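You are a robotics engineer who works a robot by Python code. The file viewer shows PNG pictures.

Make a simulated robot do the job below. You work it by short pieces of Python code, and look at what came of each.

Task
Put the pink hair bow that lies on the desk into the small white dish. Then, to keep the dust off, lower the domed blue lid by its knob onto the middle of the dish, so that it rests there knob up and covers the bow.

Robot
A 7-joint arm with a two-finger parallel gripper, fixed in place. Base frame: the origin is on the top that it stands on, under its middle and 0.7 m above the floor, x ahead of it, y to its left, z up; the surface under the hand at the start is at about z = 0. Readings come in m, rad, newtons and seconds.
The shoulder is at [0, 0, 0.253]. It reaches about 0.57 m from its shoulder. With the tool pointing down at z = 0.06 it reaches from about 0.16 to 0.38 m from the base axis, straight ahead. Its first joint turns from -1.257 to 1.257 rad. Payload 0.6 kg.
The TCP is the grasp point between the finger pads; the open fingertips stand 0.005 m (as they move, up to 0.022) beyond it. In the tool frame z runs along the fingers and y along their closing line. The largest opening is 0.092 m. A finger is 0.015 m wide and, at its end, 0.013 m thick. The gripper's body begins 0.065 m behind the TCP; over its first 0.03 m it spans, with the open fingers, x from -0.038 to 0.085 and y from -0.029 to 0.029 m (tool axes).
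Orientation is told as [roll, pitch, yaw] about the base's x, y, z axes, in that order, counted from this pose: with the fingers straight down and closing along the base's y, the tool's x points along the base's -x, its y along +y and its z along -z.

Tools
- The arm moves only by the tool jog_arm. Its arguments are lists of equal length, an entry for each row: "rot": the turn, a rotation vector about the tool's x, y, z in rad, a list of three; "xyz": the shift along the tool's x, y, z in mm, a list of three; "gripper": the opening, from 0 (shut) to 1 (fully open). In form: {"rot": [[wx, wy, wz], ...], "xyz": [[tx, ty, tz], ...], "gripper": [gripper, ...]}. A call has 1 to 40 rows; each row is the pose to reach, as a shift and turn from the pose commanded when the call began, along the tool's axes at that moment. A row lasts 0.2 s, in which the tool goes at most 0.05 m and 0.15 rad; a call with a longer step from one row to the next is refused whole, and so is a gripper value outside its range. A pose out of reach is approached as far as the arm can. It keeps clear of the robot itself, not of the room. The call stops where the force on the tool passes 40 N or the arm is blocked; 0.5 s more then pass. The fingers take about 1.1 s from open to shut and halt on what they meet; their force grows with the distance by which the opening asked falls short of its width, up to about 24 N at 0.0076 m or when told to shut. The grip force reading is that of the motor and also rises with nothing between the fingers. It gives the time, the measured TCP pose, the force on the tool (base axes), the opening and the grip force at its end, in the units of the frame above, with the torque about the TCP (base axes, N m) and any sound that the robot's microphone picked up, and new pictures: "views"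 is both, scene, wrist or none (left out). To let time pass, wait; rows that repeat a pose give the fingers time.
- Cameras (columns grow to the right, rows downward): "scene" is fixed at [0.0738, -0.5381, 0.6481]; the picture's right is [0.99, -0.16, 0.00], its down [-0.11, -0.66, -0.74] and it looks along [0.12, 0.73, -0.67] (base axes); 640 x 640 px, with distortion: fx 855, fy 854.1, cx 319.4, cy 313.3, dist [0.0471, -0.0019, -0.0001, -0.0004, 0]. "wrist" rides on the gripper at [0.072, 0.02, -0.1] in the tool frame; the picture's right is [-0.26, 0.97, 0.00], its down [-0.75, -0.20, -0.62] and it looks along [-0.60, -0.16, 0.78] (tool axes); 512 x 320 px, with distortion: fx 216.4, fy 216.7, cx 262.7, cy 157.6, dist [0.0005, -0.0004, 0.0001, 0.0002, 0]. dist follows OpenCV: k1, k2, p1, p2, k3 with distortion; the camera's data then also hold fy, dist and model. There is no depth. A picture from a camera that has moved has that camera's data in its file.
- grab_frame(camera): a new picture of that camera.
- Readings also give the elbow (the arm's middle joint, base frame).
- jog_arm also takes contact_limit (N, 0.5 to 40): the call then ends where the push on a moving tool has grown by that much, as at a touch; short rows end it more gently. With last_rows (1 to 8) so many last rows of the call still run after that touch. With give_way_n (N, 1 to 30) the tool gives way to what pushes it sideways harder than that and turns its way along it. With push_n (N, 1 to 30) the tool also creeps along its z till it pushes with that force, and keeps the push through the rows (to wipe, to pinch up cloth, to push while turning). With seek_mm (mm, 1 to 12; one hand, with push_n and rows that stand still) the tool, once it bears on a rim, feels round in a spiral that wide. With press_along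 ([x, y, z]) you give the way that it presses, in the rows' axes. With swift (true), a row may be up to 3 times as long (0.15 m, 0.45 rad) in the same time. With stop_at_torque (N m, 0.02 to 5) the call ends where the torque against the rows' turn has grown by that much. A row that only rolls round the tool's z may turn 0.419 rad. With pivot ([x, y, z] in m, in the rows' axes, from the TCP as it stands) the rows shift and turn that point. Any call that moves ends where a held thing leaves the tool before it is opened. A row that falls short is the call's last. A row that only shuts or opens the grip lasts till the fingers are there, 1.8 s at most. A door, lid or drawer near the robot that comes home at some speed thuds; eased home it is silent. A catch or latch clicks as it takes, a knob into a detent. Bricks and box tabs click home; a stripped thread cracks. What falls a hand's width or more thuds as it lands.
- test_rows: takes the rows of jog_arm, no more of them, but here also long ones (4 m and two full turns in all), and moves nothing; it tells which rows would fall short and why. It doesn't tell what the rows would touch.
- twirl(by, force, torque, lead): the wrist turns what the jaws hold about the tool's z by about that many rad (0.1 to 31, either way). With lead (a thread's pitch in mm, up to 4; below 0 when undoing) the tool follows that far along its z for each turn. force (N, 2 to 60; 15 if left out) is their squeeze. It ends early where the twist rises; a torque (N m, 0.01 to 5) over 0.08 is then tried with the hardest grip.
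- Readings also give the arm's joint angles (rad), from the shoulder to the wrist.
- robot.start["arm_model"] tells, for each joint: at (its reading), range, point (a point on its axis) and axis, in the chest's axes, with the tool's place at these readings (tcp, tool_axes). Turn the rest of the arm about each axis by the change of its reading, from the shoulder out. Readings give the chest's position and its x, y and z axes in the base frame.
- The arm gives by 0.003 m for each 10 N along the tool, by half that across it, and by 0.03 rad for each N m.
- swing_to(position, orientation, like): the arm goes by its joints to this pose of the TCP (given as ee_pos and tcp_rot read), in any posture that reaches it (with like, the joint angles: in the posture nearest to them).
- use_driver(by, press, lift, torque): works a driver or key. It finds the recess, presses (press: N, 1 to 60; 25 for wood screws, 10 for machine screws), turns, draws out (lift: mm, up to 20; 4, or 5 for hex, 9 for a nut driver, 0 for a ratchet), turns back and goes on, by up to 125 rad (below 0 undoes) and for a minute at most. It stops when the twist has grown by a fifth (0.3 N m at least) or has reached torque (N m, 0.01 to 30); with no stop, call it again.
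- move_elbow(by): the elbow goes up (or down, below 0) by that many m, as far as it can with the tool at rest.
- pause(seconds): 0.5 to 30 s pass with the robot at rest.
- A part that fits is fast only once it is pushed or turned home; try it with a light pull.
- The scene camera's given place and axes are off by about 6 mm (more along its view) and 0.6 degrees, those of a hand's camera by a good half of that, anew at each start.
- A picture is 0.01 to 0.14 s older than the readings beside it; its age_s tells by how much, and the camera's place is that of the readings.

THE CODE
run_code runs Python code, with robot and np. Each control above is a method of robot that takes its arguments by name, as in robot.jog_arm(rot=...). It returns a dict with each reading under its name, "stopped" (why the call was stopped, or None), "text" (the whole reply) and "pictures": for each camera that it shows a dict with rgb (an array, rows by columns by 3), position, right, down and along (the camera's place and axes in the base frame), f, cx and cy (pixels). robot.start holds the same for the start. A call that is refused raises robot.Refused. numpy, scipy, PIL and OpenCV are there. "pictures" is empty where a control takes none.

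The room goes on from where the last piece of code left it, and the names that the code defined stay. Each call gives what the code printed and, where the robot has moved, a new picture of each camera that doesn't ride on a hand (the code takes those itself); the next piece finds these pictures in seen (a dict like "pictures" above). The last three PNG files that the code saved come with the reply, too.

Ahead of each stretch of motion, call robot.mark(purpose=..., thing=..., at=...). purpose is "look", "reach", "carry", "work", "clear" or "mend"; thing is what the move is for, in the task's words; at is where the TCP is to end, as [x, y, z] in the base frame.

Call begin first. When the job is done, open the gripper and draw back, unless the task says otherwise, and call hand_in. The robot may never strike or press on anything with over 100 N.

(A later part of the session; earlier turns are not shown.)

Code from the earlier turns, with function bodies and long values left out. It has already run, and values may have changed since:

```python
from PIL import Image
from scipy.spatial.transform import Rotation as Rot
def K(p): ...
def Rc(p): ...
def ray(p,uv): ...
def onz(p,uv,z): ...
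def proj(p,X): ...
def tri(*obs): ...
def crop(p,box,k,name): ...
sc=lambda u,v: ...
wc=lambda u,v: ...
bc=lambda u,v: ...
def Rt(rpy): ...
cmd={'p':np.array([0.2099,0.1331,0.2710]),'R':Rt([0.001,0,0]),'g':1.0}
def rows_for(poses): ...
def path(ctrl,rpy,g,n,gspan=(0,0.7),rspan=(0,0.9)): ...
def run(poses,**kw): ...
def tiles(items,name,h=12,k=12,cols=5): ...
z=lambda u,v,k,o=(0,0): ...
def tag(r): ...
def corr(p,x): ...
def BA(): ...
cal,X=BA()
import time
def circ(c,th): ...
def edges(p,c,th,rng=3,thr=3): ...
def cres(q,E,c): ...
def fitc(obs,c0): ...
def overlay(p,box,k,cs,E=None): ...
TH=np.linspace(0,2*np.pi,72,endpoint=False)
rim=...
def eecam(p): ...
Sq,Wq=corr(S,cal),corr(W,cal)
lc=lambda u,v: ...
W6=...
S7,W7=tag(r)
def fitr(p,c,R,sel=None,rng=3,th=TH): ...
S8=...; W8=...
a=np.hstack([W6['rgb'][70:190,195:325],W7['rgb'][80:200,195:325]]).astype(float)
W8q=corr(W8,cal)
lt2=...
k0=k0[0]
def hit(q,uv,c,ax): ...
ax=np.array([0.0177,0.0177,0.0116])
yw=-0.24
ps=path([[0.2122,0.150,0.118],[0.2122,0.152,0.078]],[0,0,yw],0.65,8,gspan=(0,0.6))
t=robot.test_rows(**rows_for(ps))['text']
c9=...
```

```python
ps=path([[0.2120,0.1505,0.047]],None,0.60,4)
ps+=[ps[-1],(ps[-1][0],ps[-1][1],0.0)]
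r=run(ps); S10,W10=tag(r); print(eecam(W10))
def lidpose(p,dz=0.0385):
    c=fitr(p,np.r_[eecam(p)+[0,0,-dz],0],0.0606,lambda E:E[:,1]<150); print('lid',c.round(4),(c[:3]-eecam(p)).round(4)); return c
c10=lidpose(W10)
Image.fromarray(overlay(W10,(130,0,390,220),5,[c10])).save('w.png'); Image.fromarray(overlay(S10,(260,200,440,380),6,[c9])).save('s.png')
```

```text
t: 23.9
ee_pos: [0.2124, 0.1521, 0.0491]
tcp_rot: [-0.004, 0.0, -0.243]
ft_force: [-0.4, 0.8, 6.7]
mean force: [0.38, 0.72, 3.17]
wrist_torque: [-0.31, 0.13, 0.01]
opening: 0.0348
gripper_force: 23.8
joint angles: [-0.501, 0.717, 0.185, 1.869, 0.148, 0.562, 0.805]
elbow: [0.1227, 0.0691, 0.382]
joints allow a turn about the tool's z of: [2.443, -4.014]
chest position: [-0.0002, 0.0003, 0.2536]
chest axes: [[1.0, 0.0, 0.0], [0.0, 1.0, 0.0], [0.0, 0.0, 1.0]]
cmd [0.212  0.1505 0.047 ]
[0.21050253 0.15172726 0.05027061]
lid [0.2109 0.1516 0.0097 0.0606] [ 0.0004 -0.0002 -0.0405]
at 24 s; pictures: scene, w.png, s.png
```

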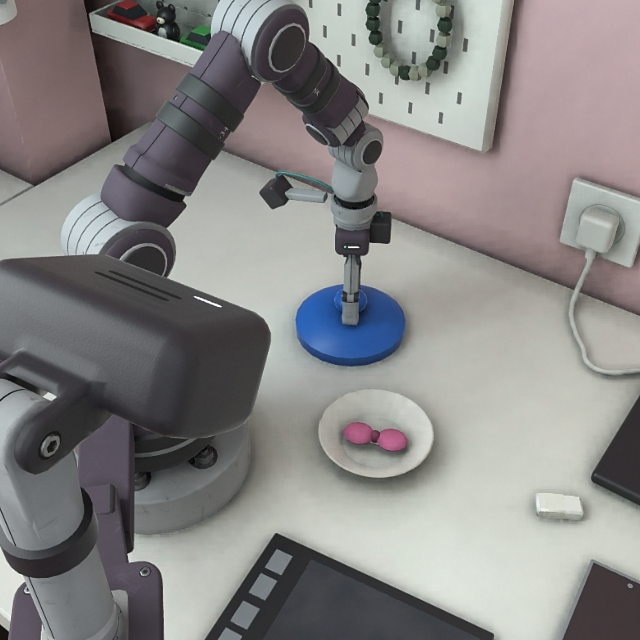

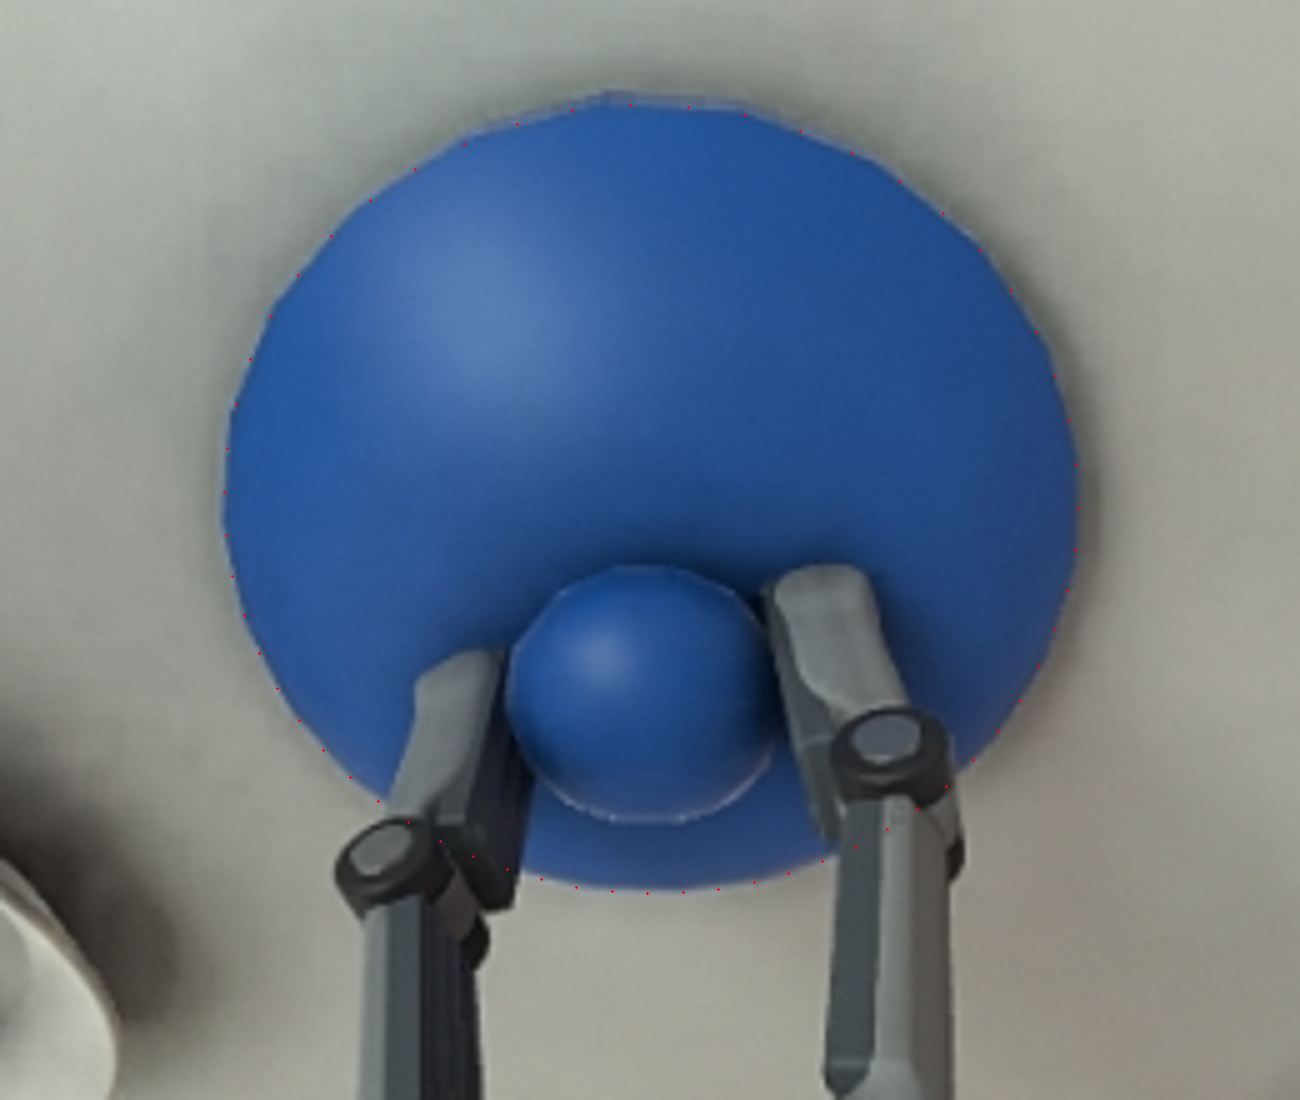

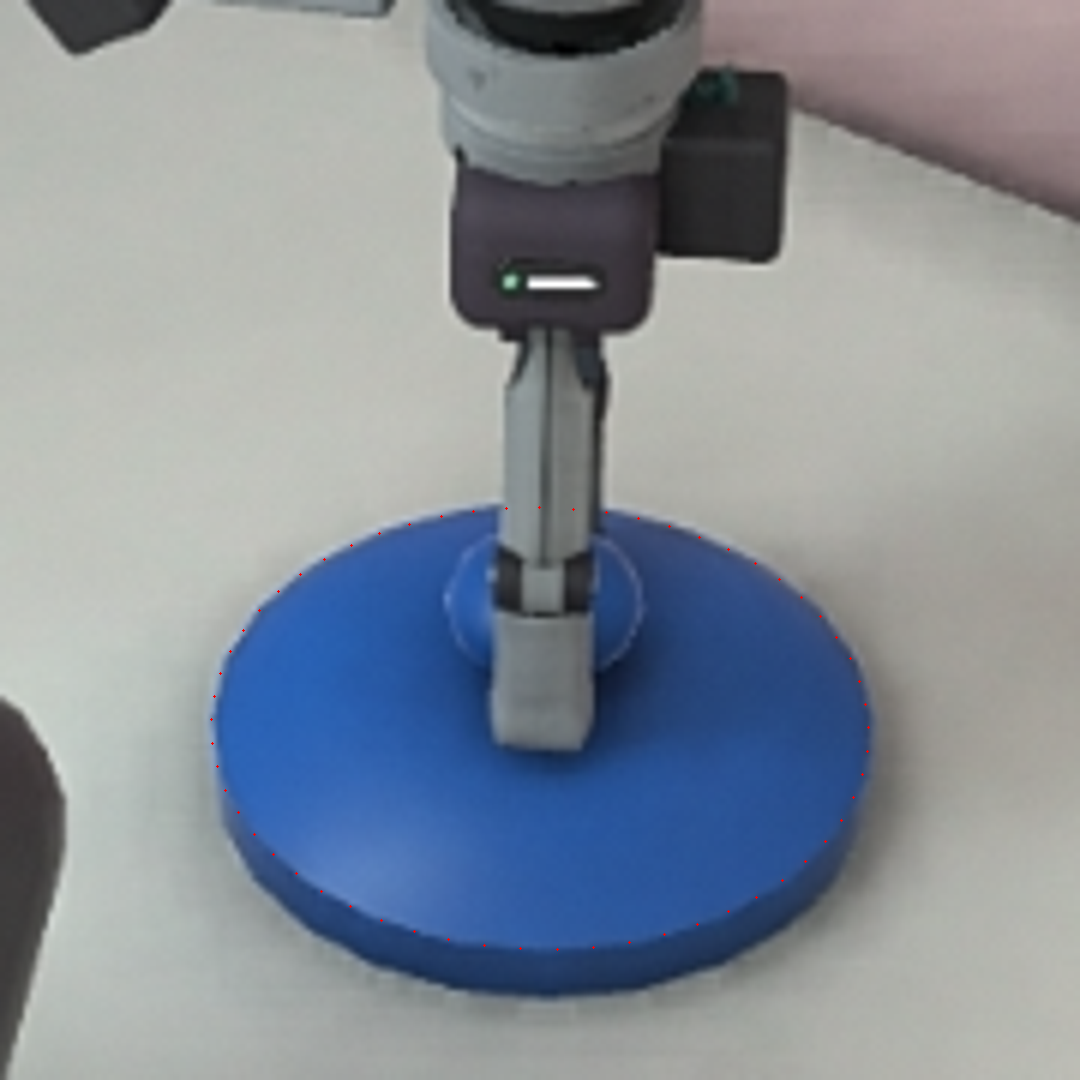

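```python
robot.mark(purpose='carry',thing='domed blue lid',at=[0.203,-0.0203,0.063])
ps=path([[0.2120,0.1505,0.062]],None,0.0,4)
r=run(ps); S11,W11=tag(r); print(eecam(W11))
c11=lidpose(W11,0.0405)
time.sleep(1.0)
Wb=robot.grab_frame(camera='wrist')['pictures']['wrist']; Wb['cam']='w'; lidpose(Wb,0.0405)
Image.fromarray(overlay(Wb,(130,0,390,220),5,[c11])).save('w.png'); Image.fromarray(overlay(S11,(260,200,440,380),6,[c11])).save('s.png')
```

```text
t: 25.0
ee_pos: [0.2114, 0.1518, 0.0622]
tcp_rot: [0.004, -0.003, -0.243]
ft_force: [-0.6, 0.1, 0.7]
wrist_torque: [0.0, 0.02, -0.01]
opening: 0.0348
gripper_force: 23.5
joint angles: [-0.489, 0.663, 0.192, 1.885, 0.14, 0.593, 0.805]
elbow: [0.1201, 0.0694, 0.387]
joints allow a turn about the tool's z of: [2.443, -4.014]
chest position: [-0.0002, 0.0003, 0.2536]
chest axes: [[1.0, 0.0, 0.0], [0.0, 1.0, 0.0], [0.0, 0.0, 1.0]]
cmd [0.212  0.1505 0.062 ]
[0.21264779 0.15089209 0.06181225]
lid [0.2133 0.1513 0.0212 0.0606] [ 0.0006  0.0004 -0.0406]
lid [0.2133 0.1513 0.0212 0.0606] [ 0.0006  0.0004 -0.0406]
at 25 s; pictures: scene, w.png, s.png
```

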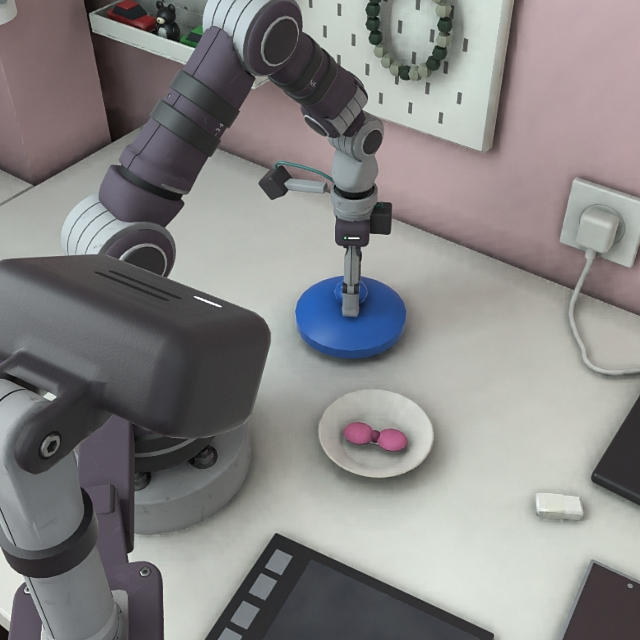

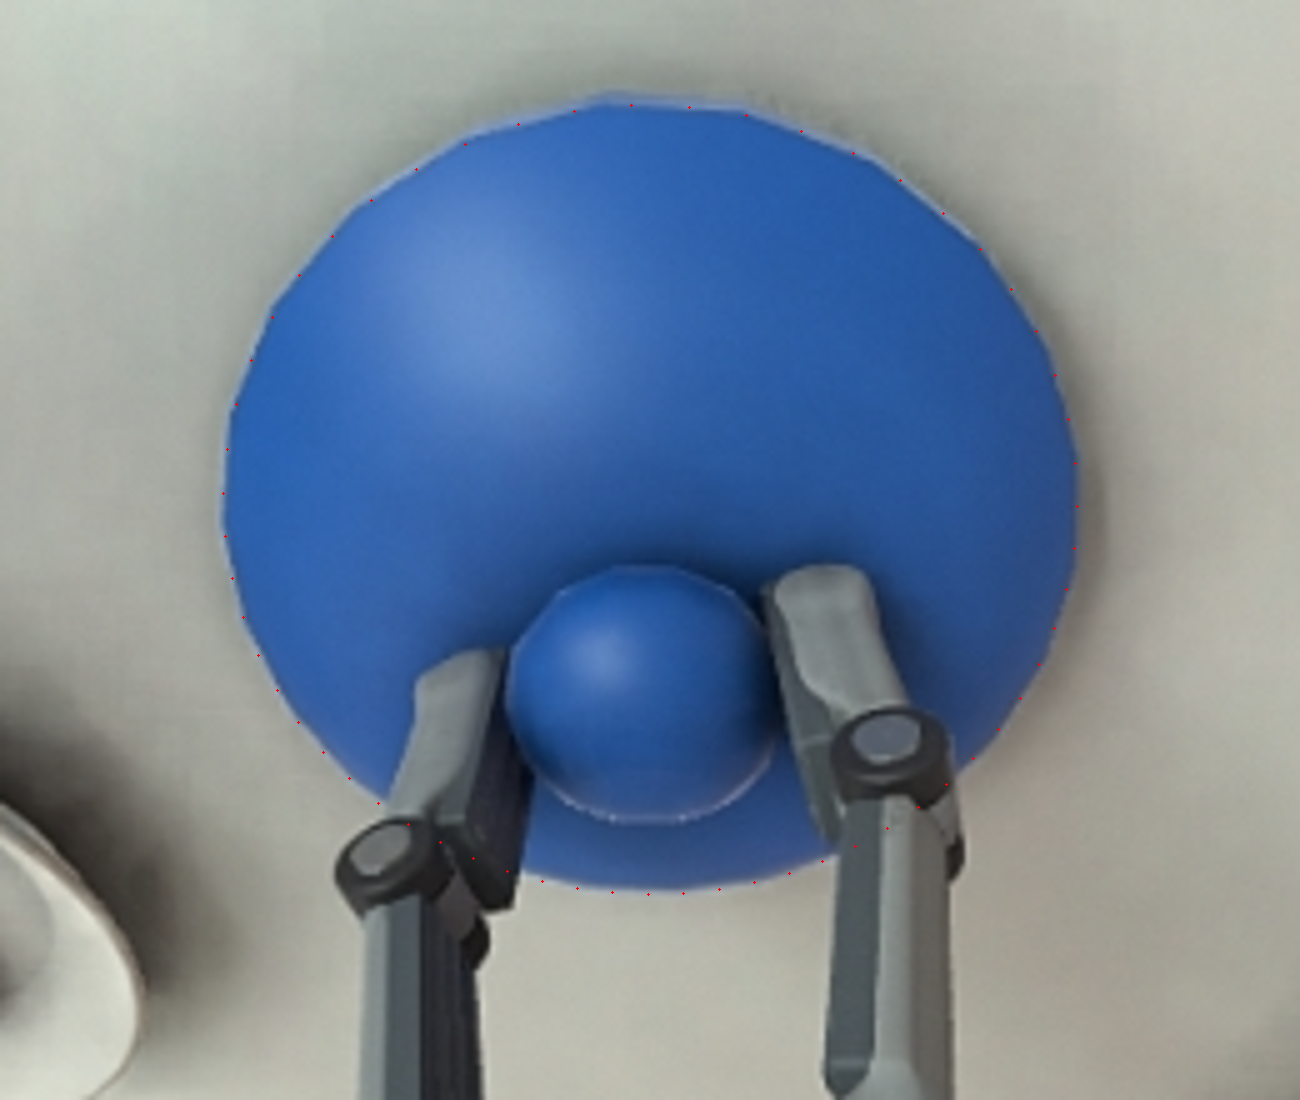

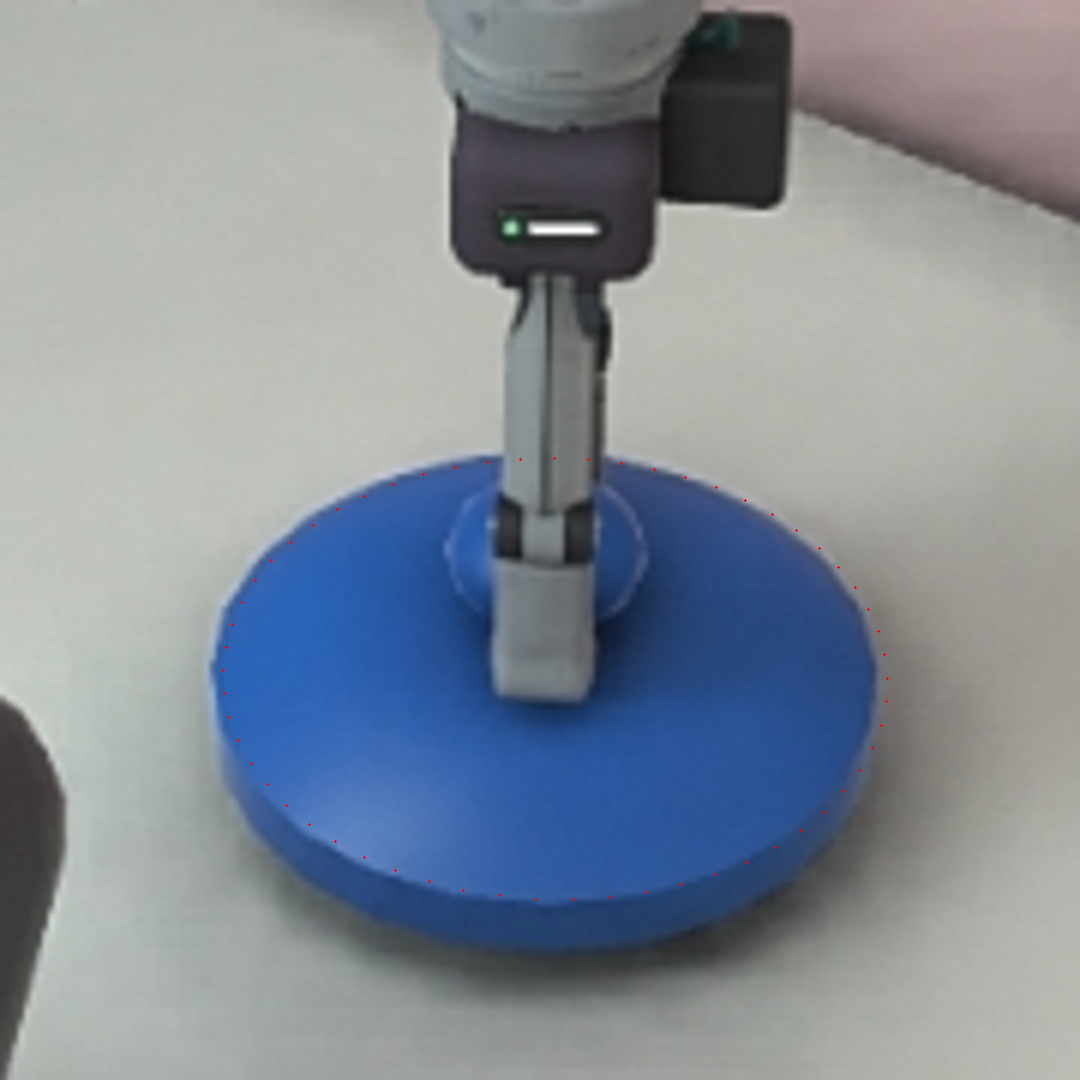

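```python
ps=path([[0.212,0.150,0.098],[0.205,0.06,0.098],[0.2032,-0.0210,0.090]],None,0.0,13)
t=robot.test_rows(**rows_for(ps))['text'];print(t)
if t.startswith('every'):
    r=run(ps); S12,W12=tag(r); print(eecam(W12))
    c12=lidpose(W12,0.0405)
    Image.fromarray(overlay(W12,(130,0,390,220),5,[c12])).save('w.png'); Image.fromarray(overlay(S12,(290,320,470,500),6,[c12,c12-[0,0,0.011,0],rim])).save('s.png')
```

```text
every row is in reach
t: 28.1
ee_pos: [0.2038, -0.02, 0.0889]
tcp_rot: [0.004, -0.003, -0.243]
ft_force: [-0.5, 0.2, -0.4]
wrist_torque: [-0.04, -0.01, -0.04]
opening: 0.0348
gripper_force: 24.2
joint angles: [-0.002, 0.349, -0.133, 2.244, -0.058, 0.55, 0.15]
elbow: [0.0848, -0.0013, 0.4237]
joints allow a turn about the tool's z of: [2.793, -3.142]
chest position: [-0.0002, 0.0003, 0.2536]
chest axes: [[1.0, 0.0, 0.0], [0.0, 1.0, 0.0], [0.0, 0.0, 1.0]]
cmd [ 0.2032 -0.021   0.09  ]
[ 0.2018257  -0.02008057  0.09096076]
lid [ 0.2024 -0.0197  0.0503  0.0606] [ 0.0005  0.0003 -0.0407]
at 28 s; pictures: scene, w.png, s.png
```

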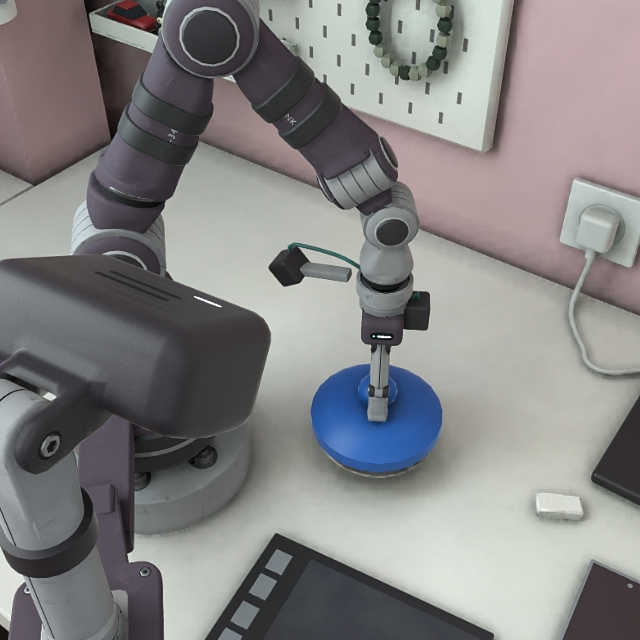

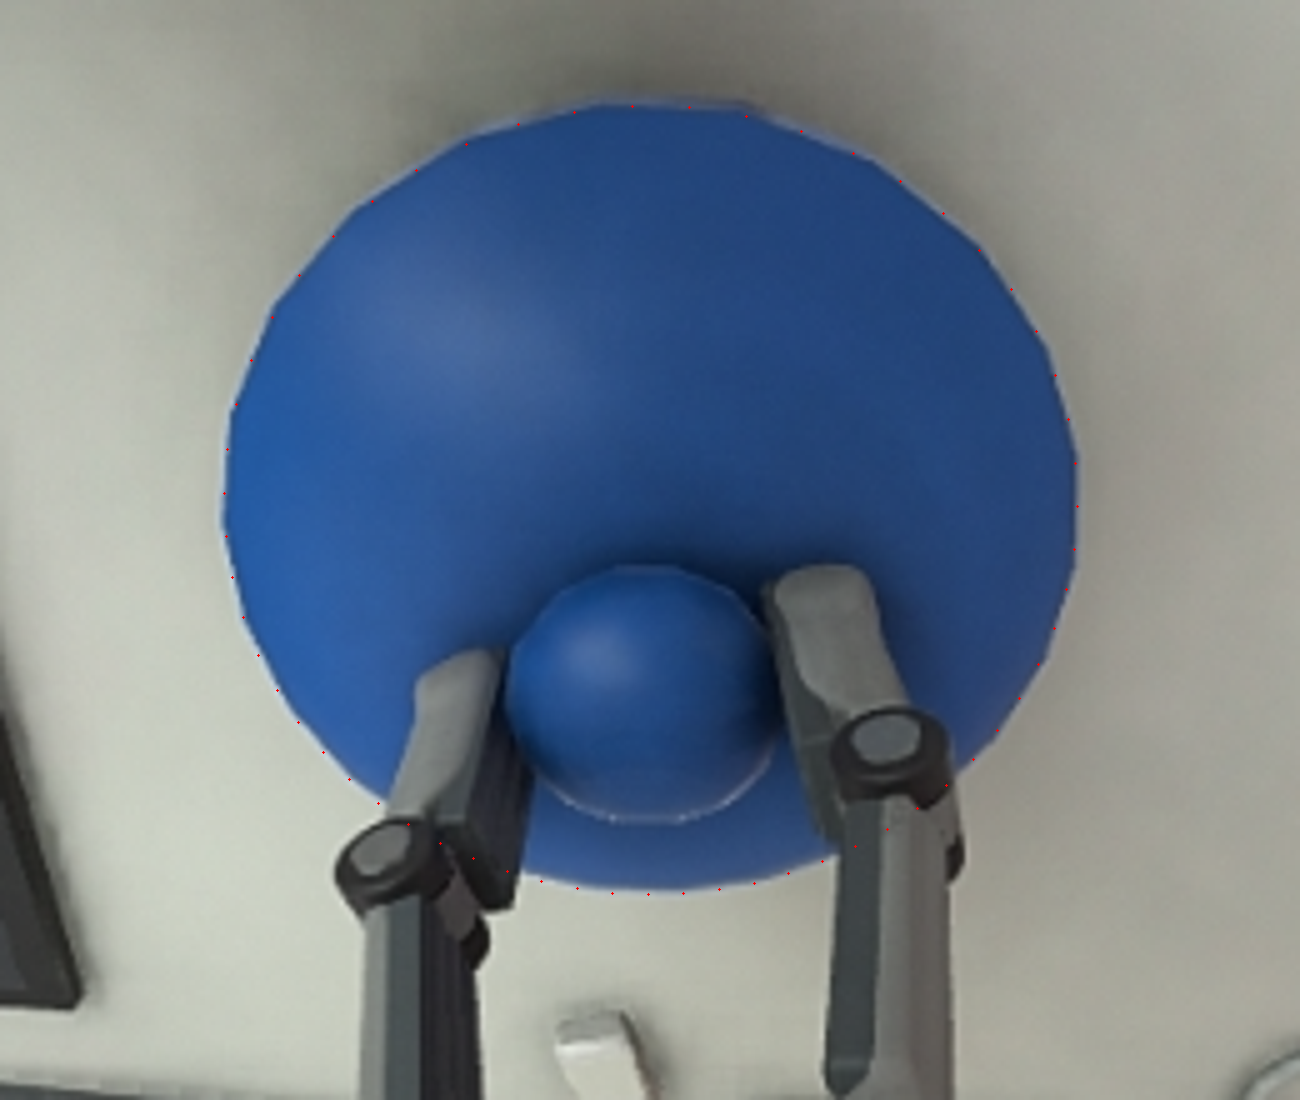

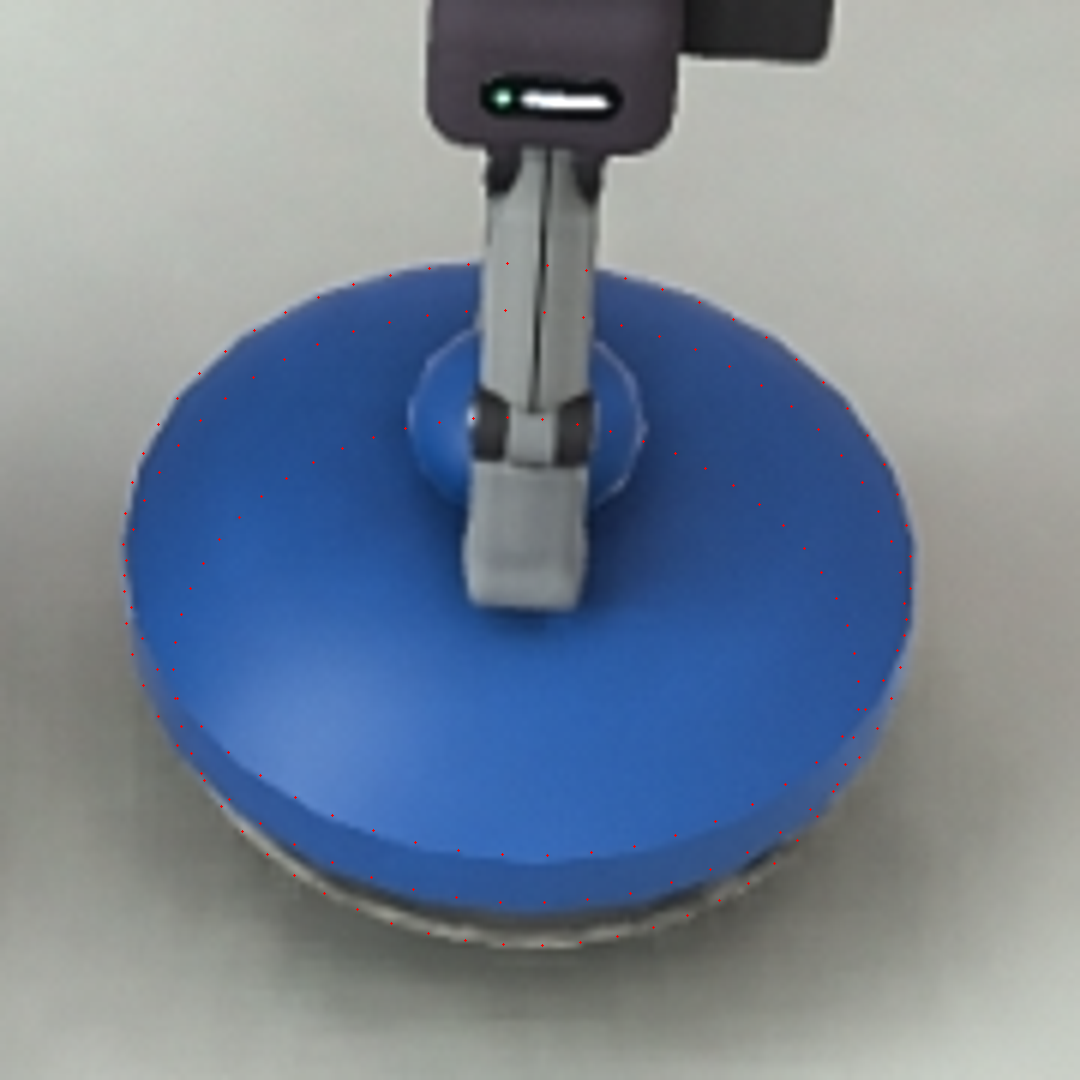

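```python
Rr=cmd['R'].copy()
ps=[(np.array([0.2035,-0.0210,zz]),Rr,0.0) for zz in (0.086,0.081,0.076,0.072,0.0685,0.0655,0.063,0.061,0.059,0.0575,0.056)]
t=robot.test_rows(**rows_for(ps))['text'];print(t)
if t.startswith('every'):
    r=run(ps,contact_limit=2.5); S13,W13=tag(r); print(eecam(W13))
    c13=lidpose(W13,0.0405)
    Image.fromarray(overlay(W13,(130,0,390,220),5,[c13,rim])).save('w.png'); Image.fromarray(overlay(S13,(290,320,470,500),6,[c13,c13-[0,0,0.011,0],rim])).save('s.png')
```

```text
every row is in reach
t: 29.7
ee_pos: [0.2034, -0.0204, 0.074]
tcp_rot: [0.002, -0.003, -0.245]
ft_force: [0.1, -0.6, 1.4]
wrist_torque: [-0.09, -0.01, 0.0]
opening: 0.0348
gripper_force: 24.3
joint angles: [0.0, 0.426, -0.127, 2.248, -0.061, 0.468, 0.155]
elbow: [0.0964, -0.0049, 0.4157]
joints allow a turn about the tool's z of: [2.793, -3.142]
chest position: [-0.0002, 0.0003, 0.2536]
chest axes: [[1.0, 0.0, 0.0], [0.0, 1.0, 0.0], [0.0, 0.0, 1.0]]
stopped in row 6: the force on the tool changed by as much as was asked; the commanded pose now lies on the row's line, as far along as the tool got
cmd [ 0.2034 -0.0204  0.074 ]
[ 0.20287936 -0.01930285  0.07276516]
lid [ 0.2033 -0.0192  0.0321  0.0606] [ 0.0005  0.0001 -0.0407]
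at 30 s; pictures: scene, w.png, s.png
```

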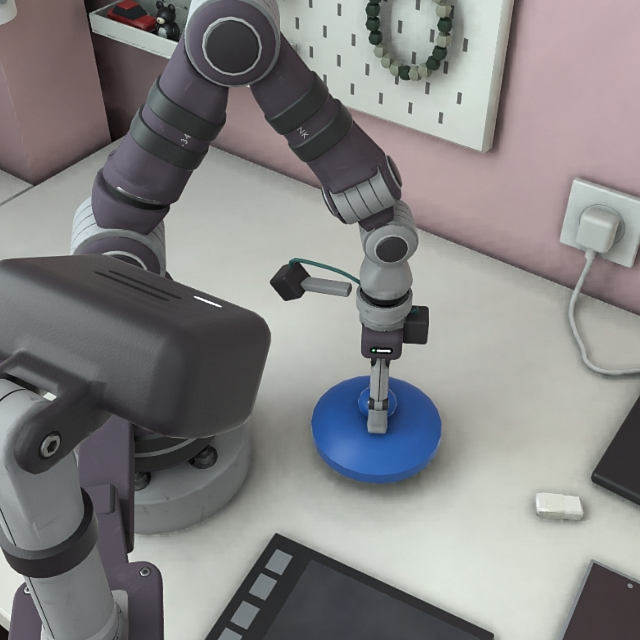

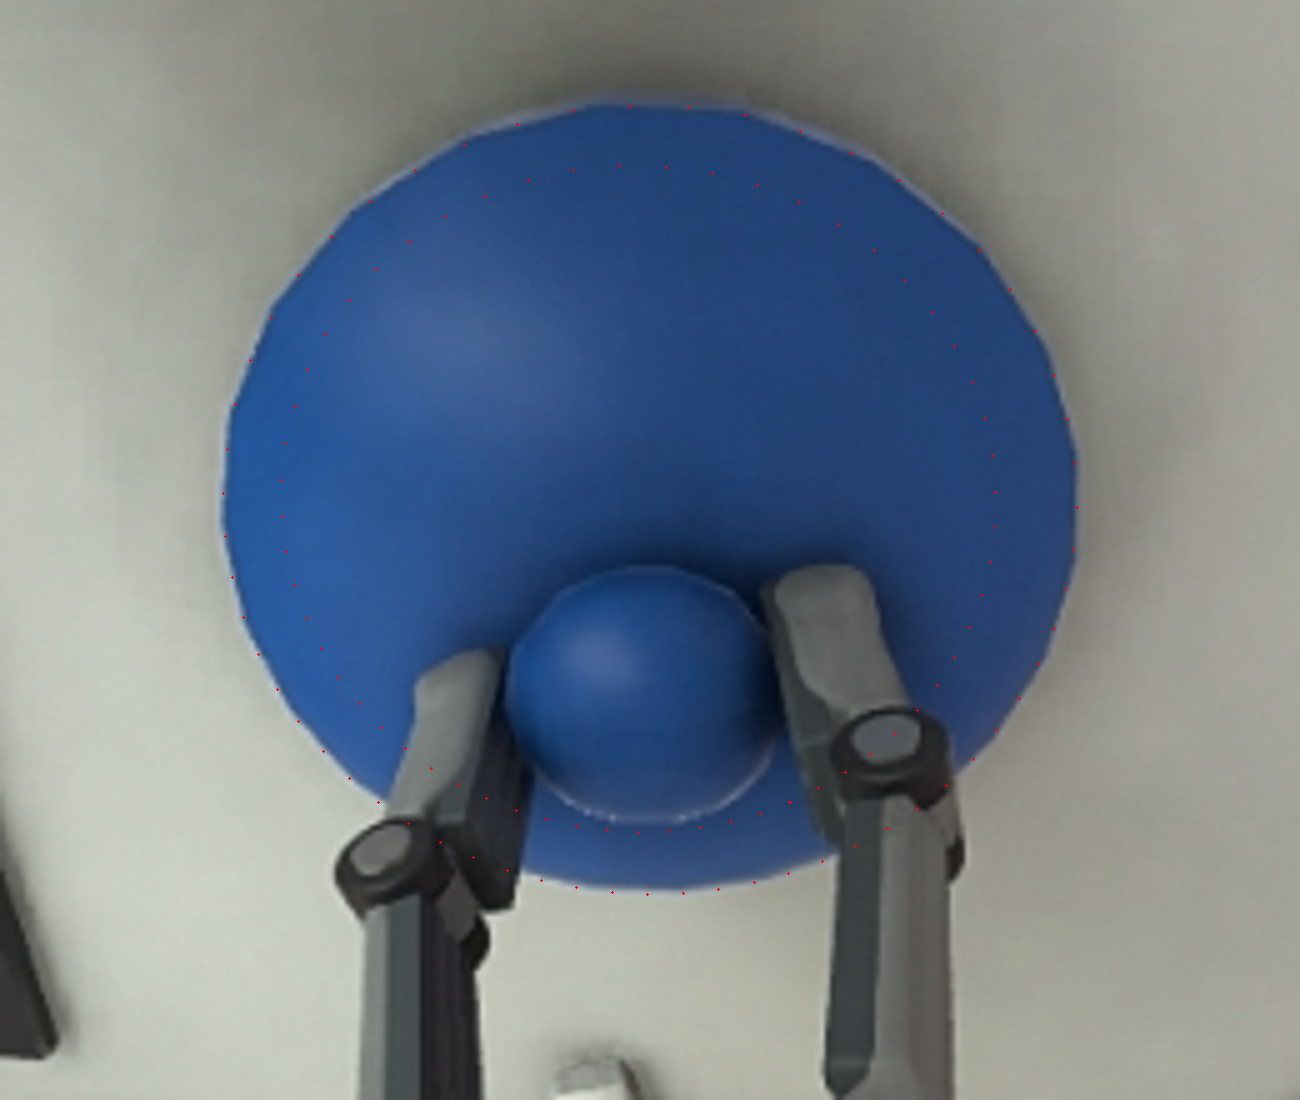

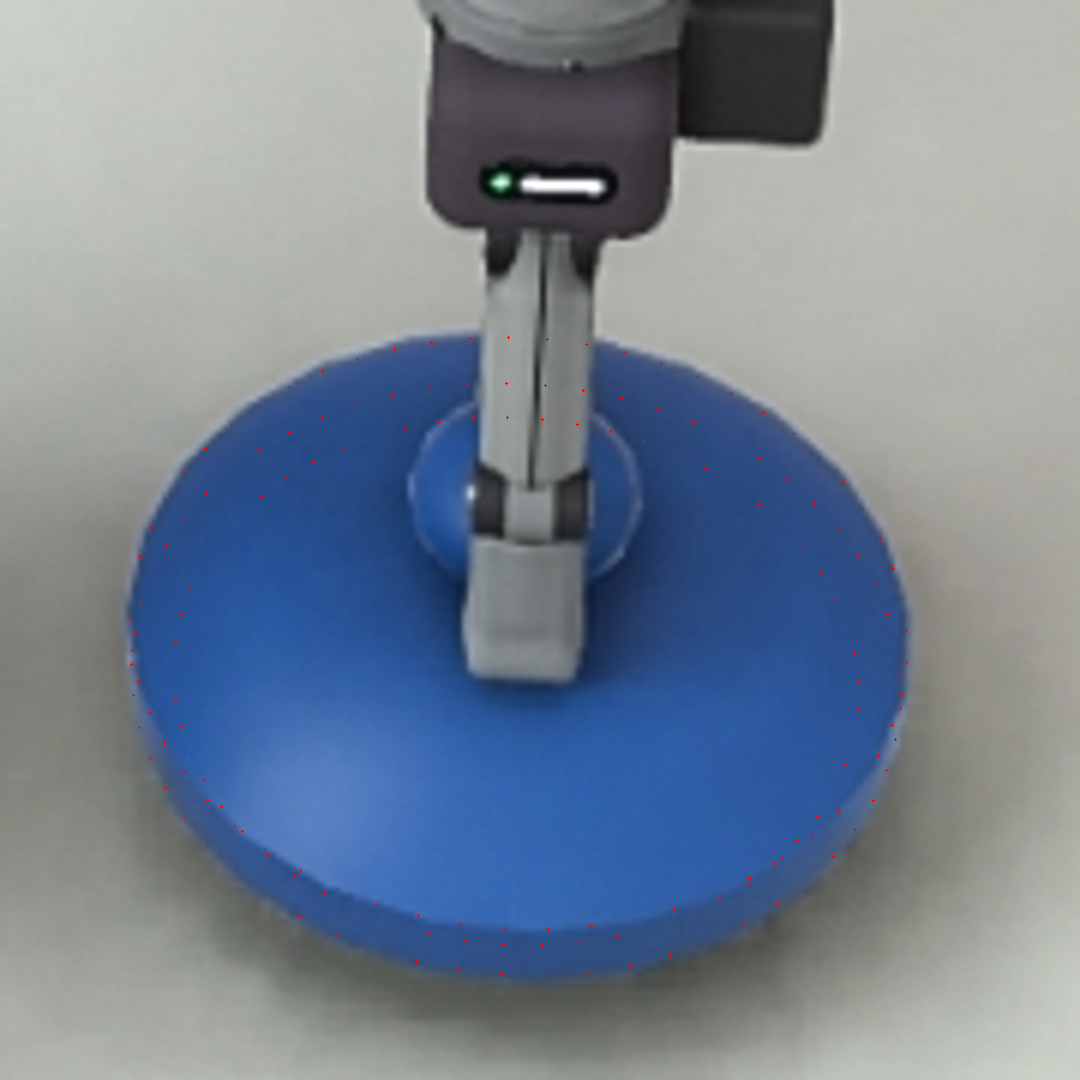

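```python
cmd.update(p=np.array([0.2035,-0.0210,0.073]),R=Rr)
R2=Rot.from_rotvec([-0.013,0.004,0]).as_matrix()@Rr
p2=np.array([0.2036,-0.0206,0.0718])
r=run([(p2,R2,0.0)]*3); S14,W14=tag(r); print(eecam(W14)); c14=lidpose(W14,0.0405)
```

```text
t: 30.4
ee_pos: [0.2034, -0.0203, 0.0737]
tcp_rot: [-0.011, -0.004, -0.245]
ft_force: [-0.8, -0.4, 2.8]
mean force: [-0.25, 0.44, 2.21]
wrist_torque: [-0.08, 0.06, -0.01]
opening: 0.0348
gripper_force: 23.7
joint angles: [-0.012, 0.428, -0.126, 2.248, -0.047, 0.468, 0.162]
elbow: [0.0975, -0.003, 0.4163]
joints allow a turn about the tool's z of: [2.793, -3.142]
chest position: [-0.0002, 0.0003, 0.2536]
chest axes: [[1.0, 0.0, 0.0], [0.0, 1.0, 0.0], [0.0, 0.0, 1.0]]
cmd [ 0.2036 -0.0206  0.0718]
[ 0.20235881 -0.01984273  0.07254889]
lid [ 0.2026 -0.0203  0.0319  0.0606] [ 0.0003 -0.0005 -0.0407]
at 30 s; pictures: scene
```

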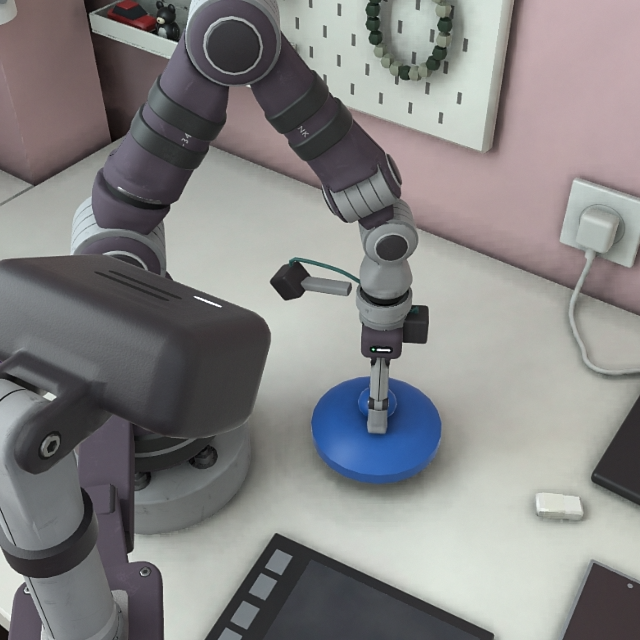

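```python
robot.mark(purpose='clear',thing='domed blue lid',at=[0.205,0.0,0.19])
r=run([(p2+[0,0,0.0005],R2,0.38),(p2+[0,0,0.0005],R2,0.62)]); S15,W15=tag(r); print(eecam(W15)); c15=lidpose(W15,0.041)
Image.fromarray(overlay(W15,(130,0,390,220),5,[c15,[c15[0],c15[1],c15[2]+0.0278,0.0177]])).save('w.png'); Image.fromarray(overlay(S15,(290,320,470,500),6,[c13,c13-[0,0,0.011,0],rim])).save('s.png')
```

```text
t: 31.4
ee_pos: [0.2034, -0.0203, 0.0736]
tcp_rot: [-0.011, -0.004, -0.244]
ft_force: [0.0, 1.0, 0.2]
wrist_torque: [0.04, -0.01, 0.03]
opening: 0.0573
gripper_force: 0.0
joint angles: [-0.012, 0.429, -0.126, 2.248, -0.045, 0.468, 0.162]
elbow: [0.0975, -0.003, 0.4163]
joints allow a turn about the tool's z of: [2.793, -3.142]
chest position: [-0.0002, 0.0003, 0.2536]
chest axes: [[1.0, 0.0, 0.0], [0.0, 1.0, 0.0], [0.0, 0.0, 1.0]]
cmd [ 0.2036 -0.0206  0.0723]
[ 0.2022808 -0.0197866  0.0725496]
lid [ 0.2024 -0.0208  0.0318  0.0606] [ 0.0001 -0.001  -0.0407]
at 31 s; pictures: scene, w.png, s.png
```

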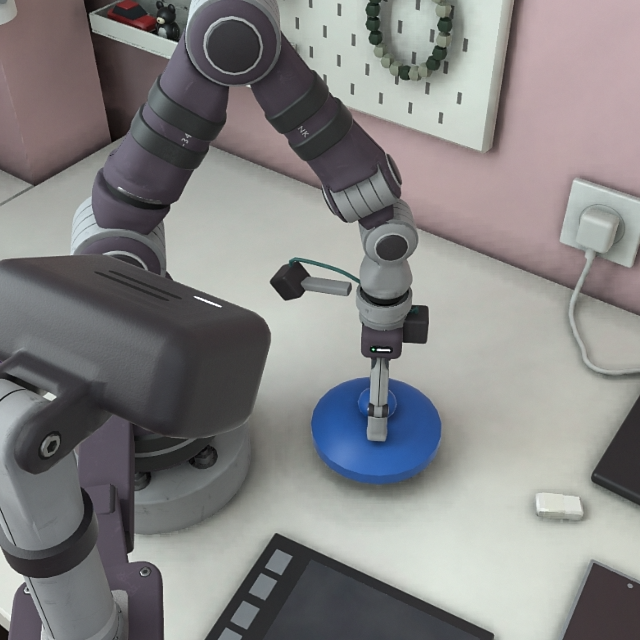

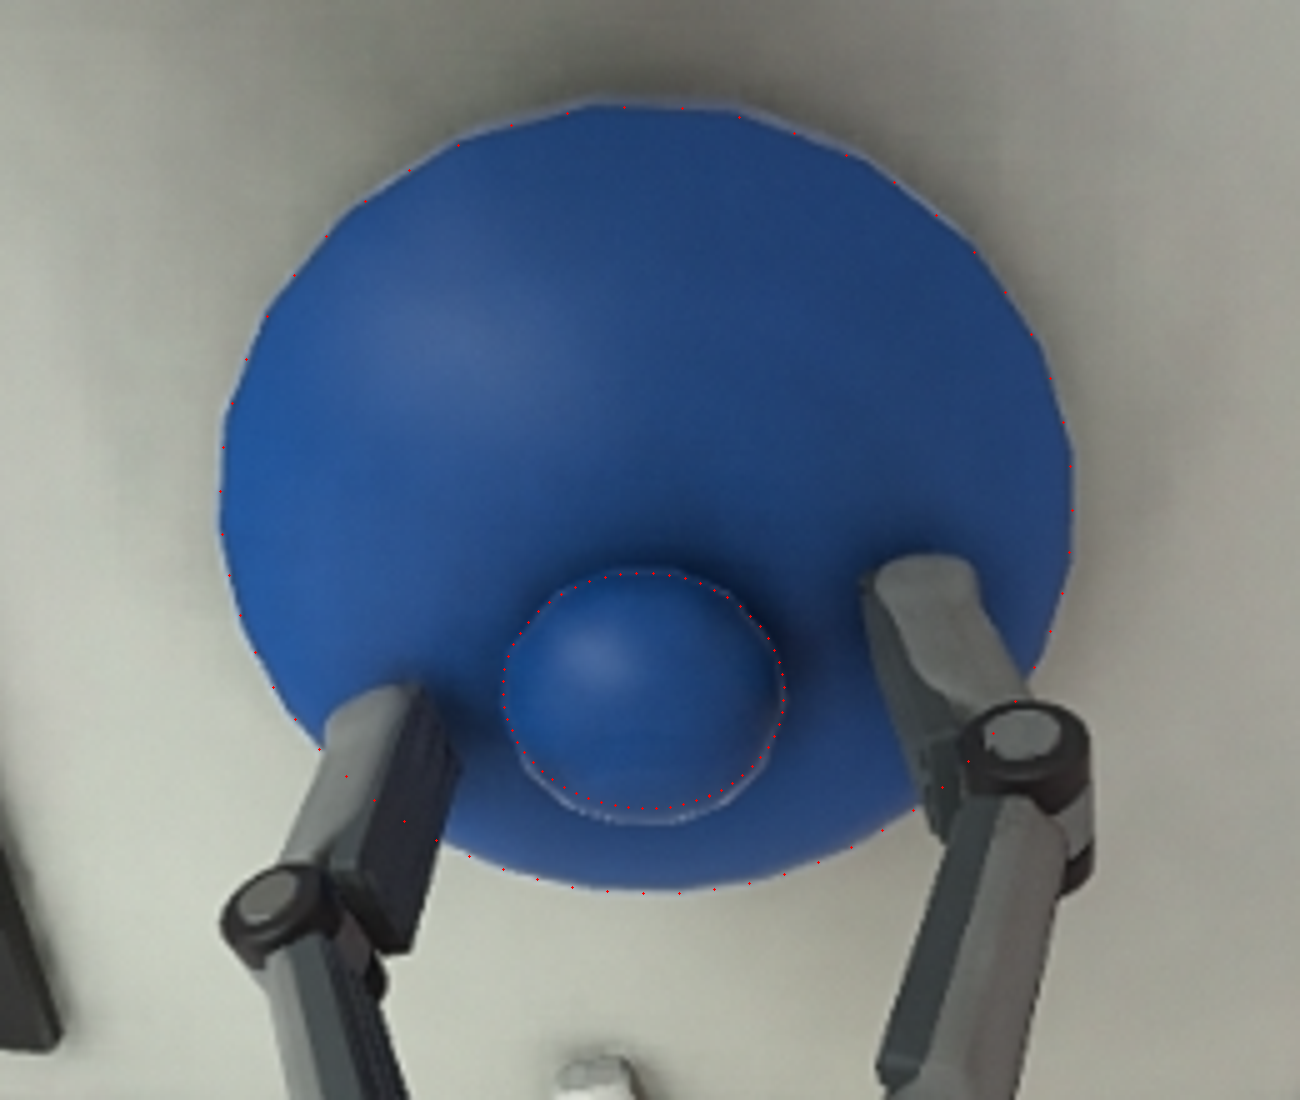

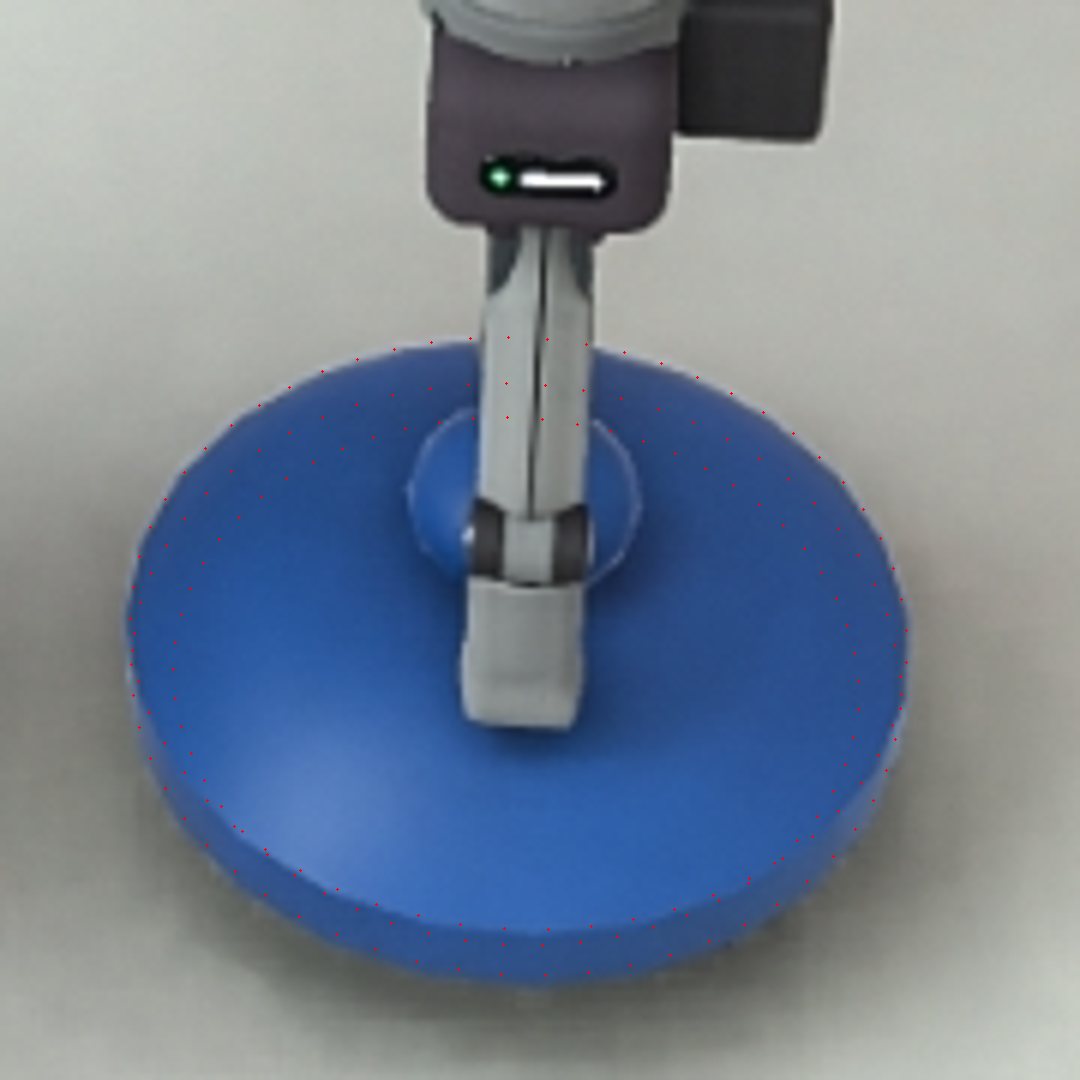

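```python
robot.mark(purpose='clear',thing='domed blue lid',at=[0.205,0.0,0.19])
ps=path([[0.2036,-0.0206,0.14],[0.205,0.0,0.19]],None,1.0,7,gspan=(0.1,0.8))
t=robot.test_rows(**rows_for(ps))['text'];print(t)
if t.startswith('every'):
    r=run(ps); S16,W16=tag(r)
    c=c15.copy()
    for it in range(2): c=fitc([(W16,(lambda E:E[E[:,1]<110])(edges(W16,c,TH,thr=10))),(S16,edges(S16,c,TH,rng=2.5))],c)
    print('dish',rim.round(4))
    crop(W16,(130,0,390,220),5,'w.png'); crop(S16,(290,320,470,500),6,'s.png')
```

```text
every row is in reach
t: 33.3
ee_pos: [0.205, -0.0003, 0.1914]
tcp_rot: [-0.01, 0.003, -0.242]
ft_force: [0.4, 1.5, 0.7]
wrist_torque: [-0.04, 0.0, 0.01]
opening: 0.0916
gripper_force: 0.1
joint angles: [-0.089, 0.019, -0.075, 2.03, 0.017, 1.098, 0.241]
elbow: [0.0247, 0.0006, 0.4447]
joints allow a turn about the tool's z of: [2.618, -3.142]
chest position: [-0.0002, 0.0003, 0.2536]
chest axes: [[1.0, 0.0, 0.0], [0.0, 1.0, 0.0], [0.0, 0.0, 1.0]]
cmd [0.205 0.    0.19 ]
[ 0.2033 -0.0207  0.033   0.0605] 0.3 125
[ 0.2033 -0.0207  0.0329  0.0605] 0.31 126
dish [ 0.203  -0.0211  0.022   0.0539]
at 33 s; pictures: scene, w.png, s.png
```

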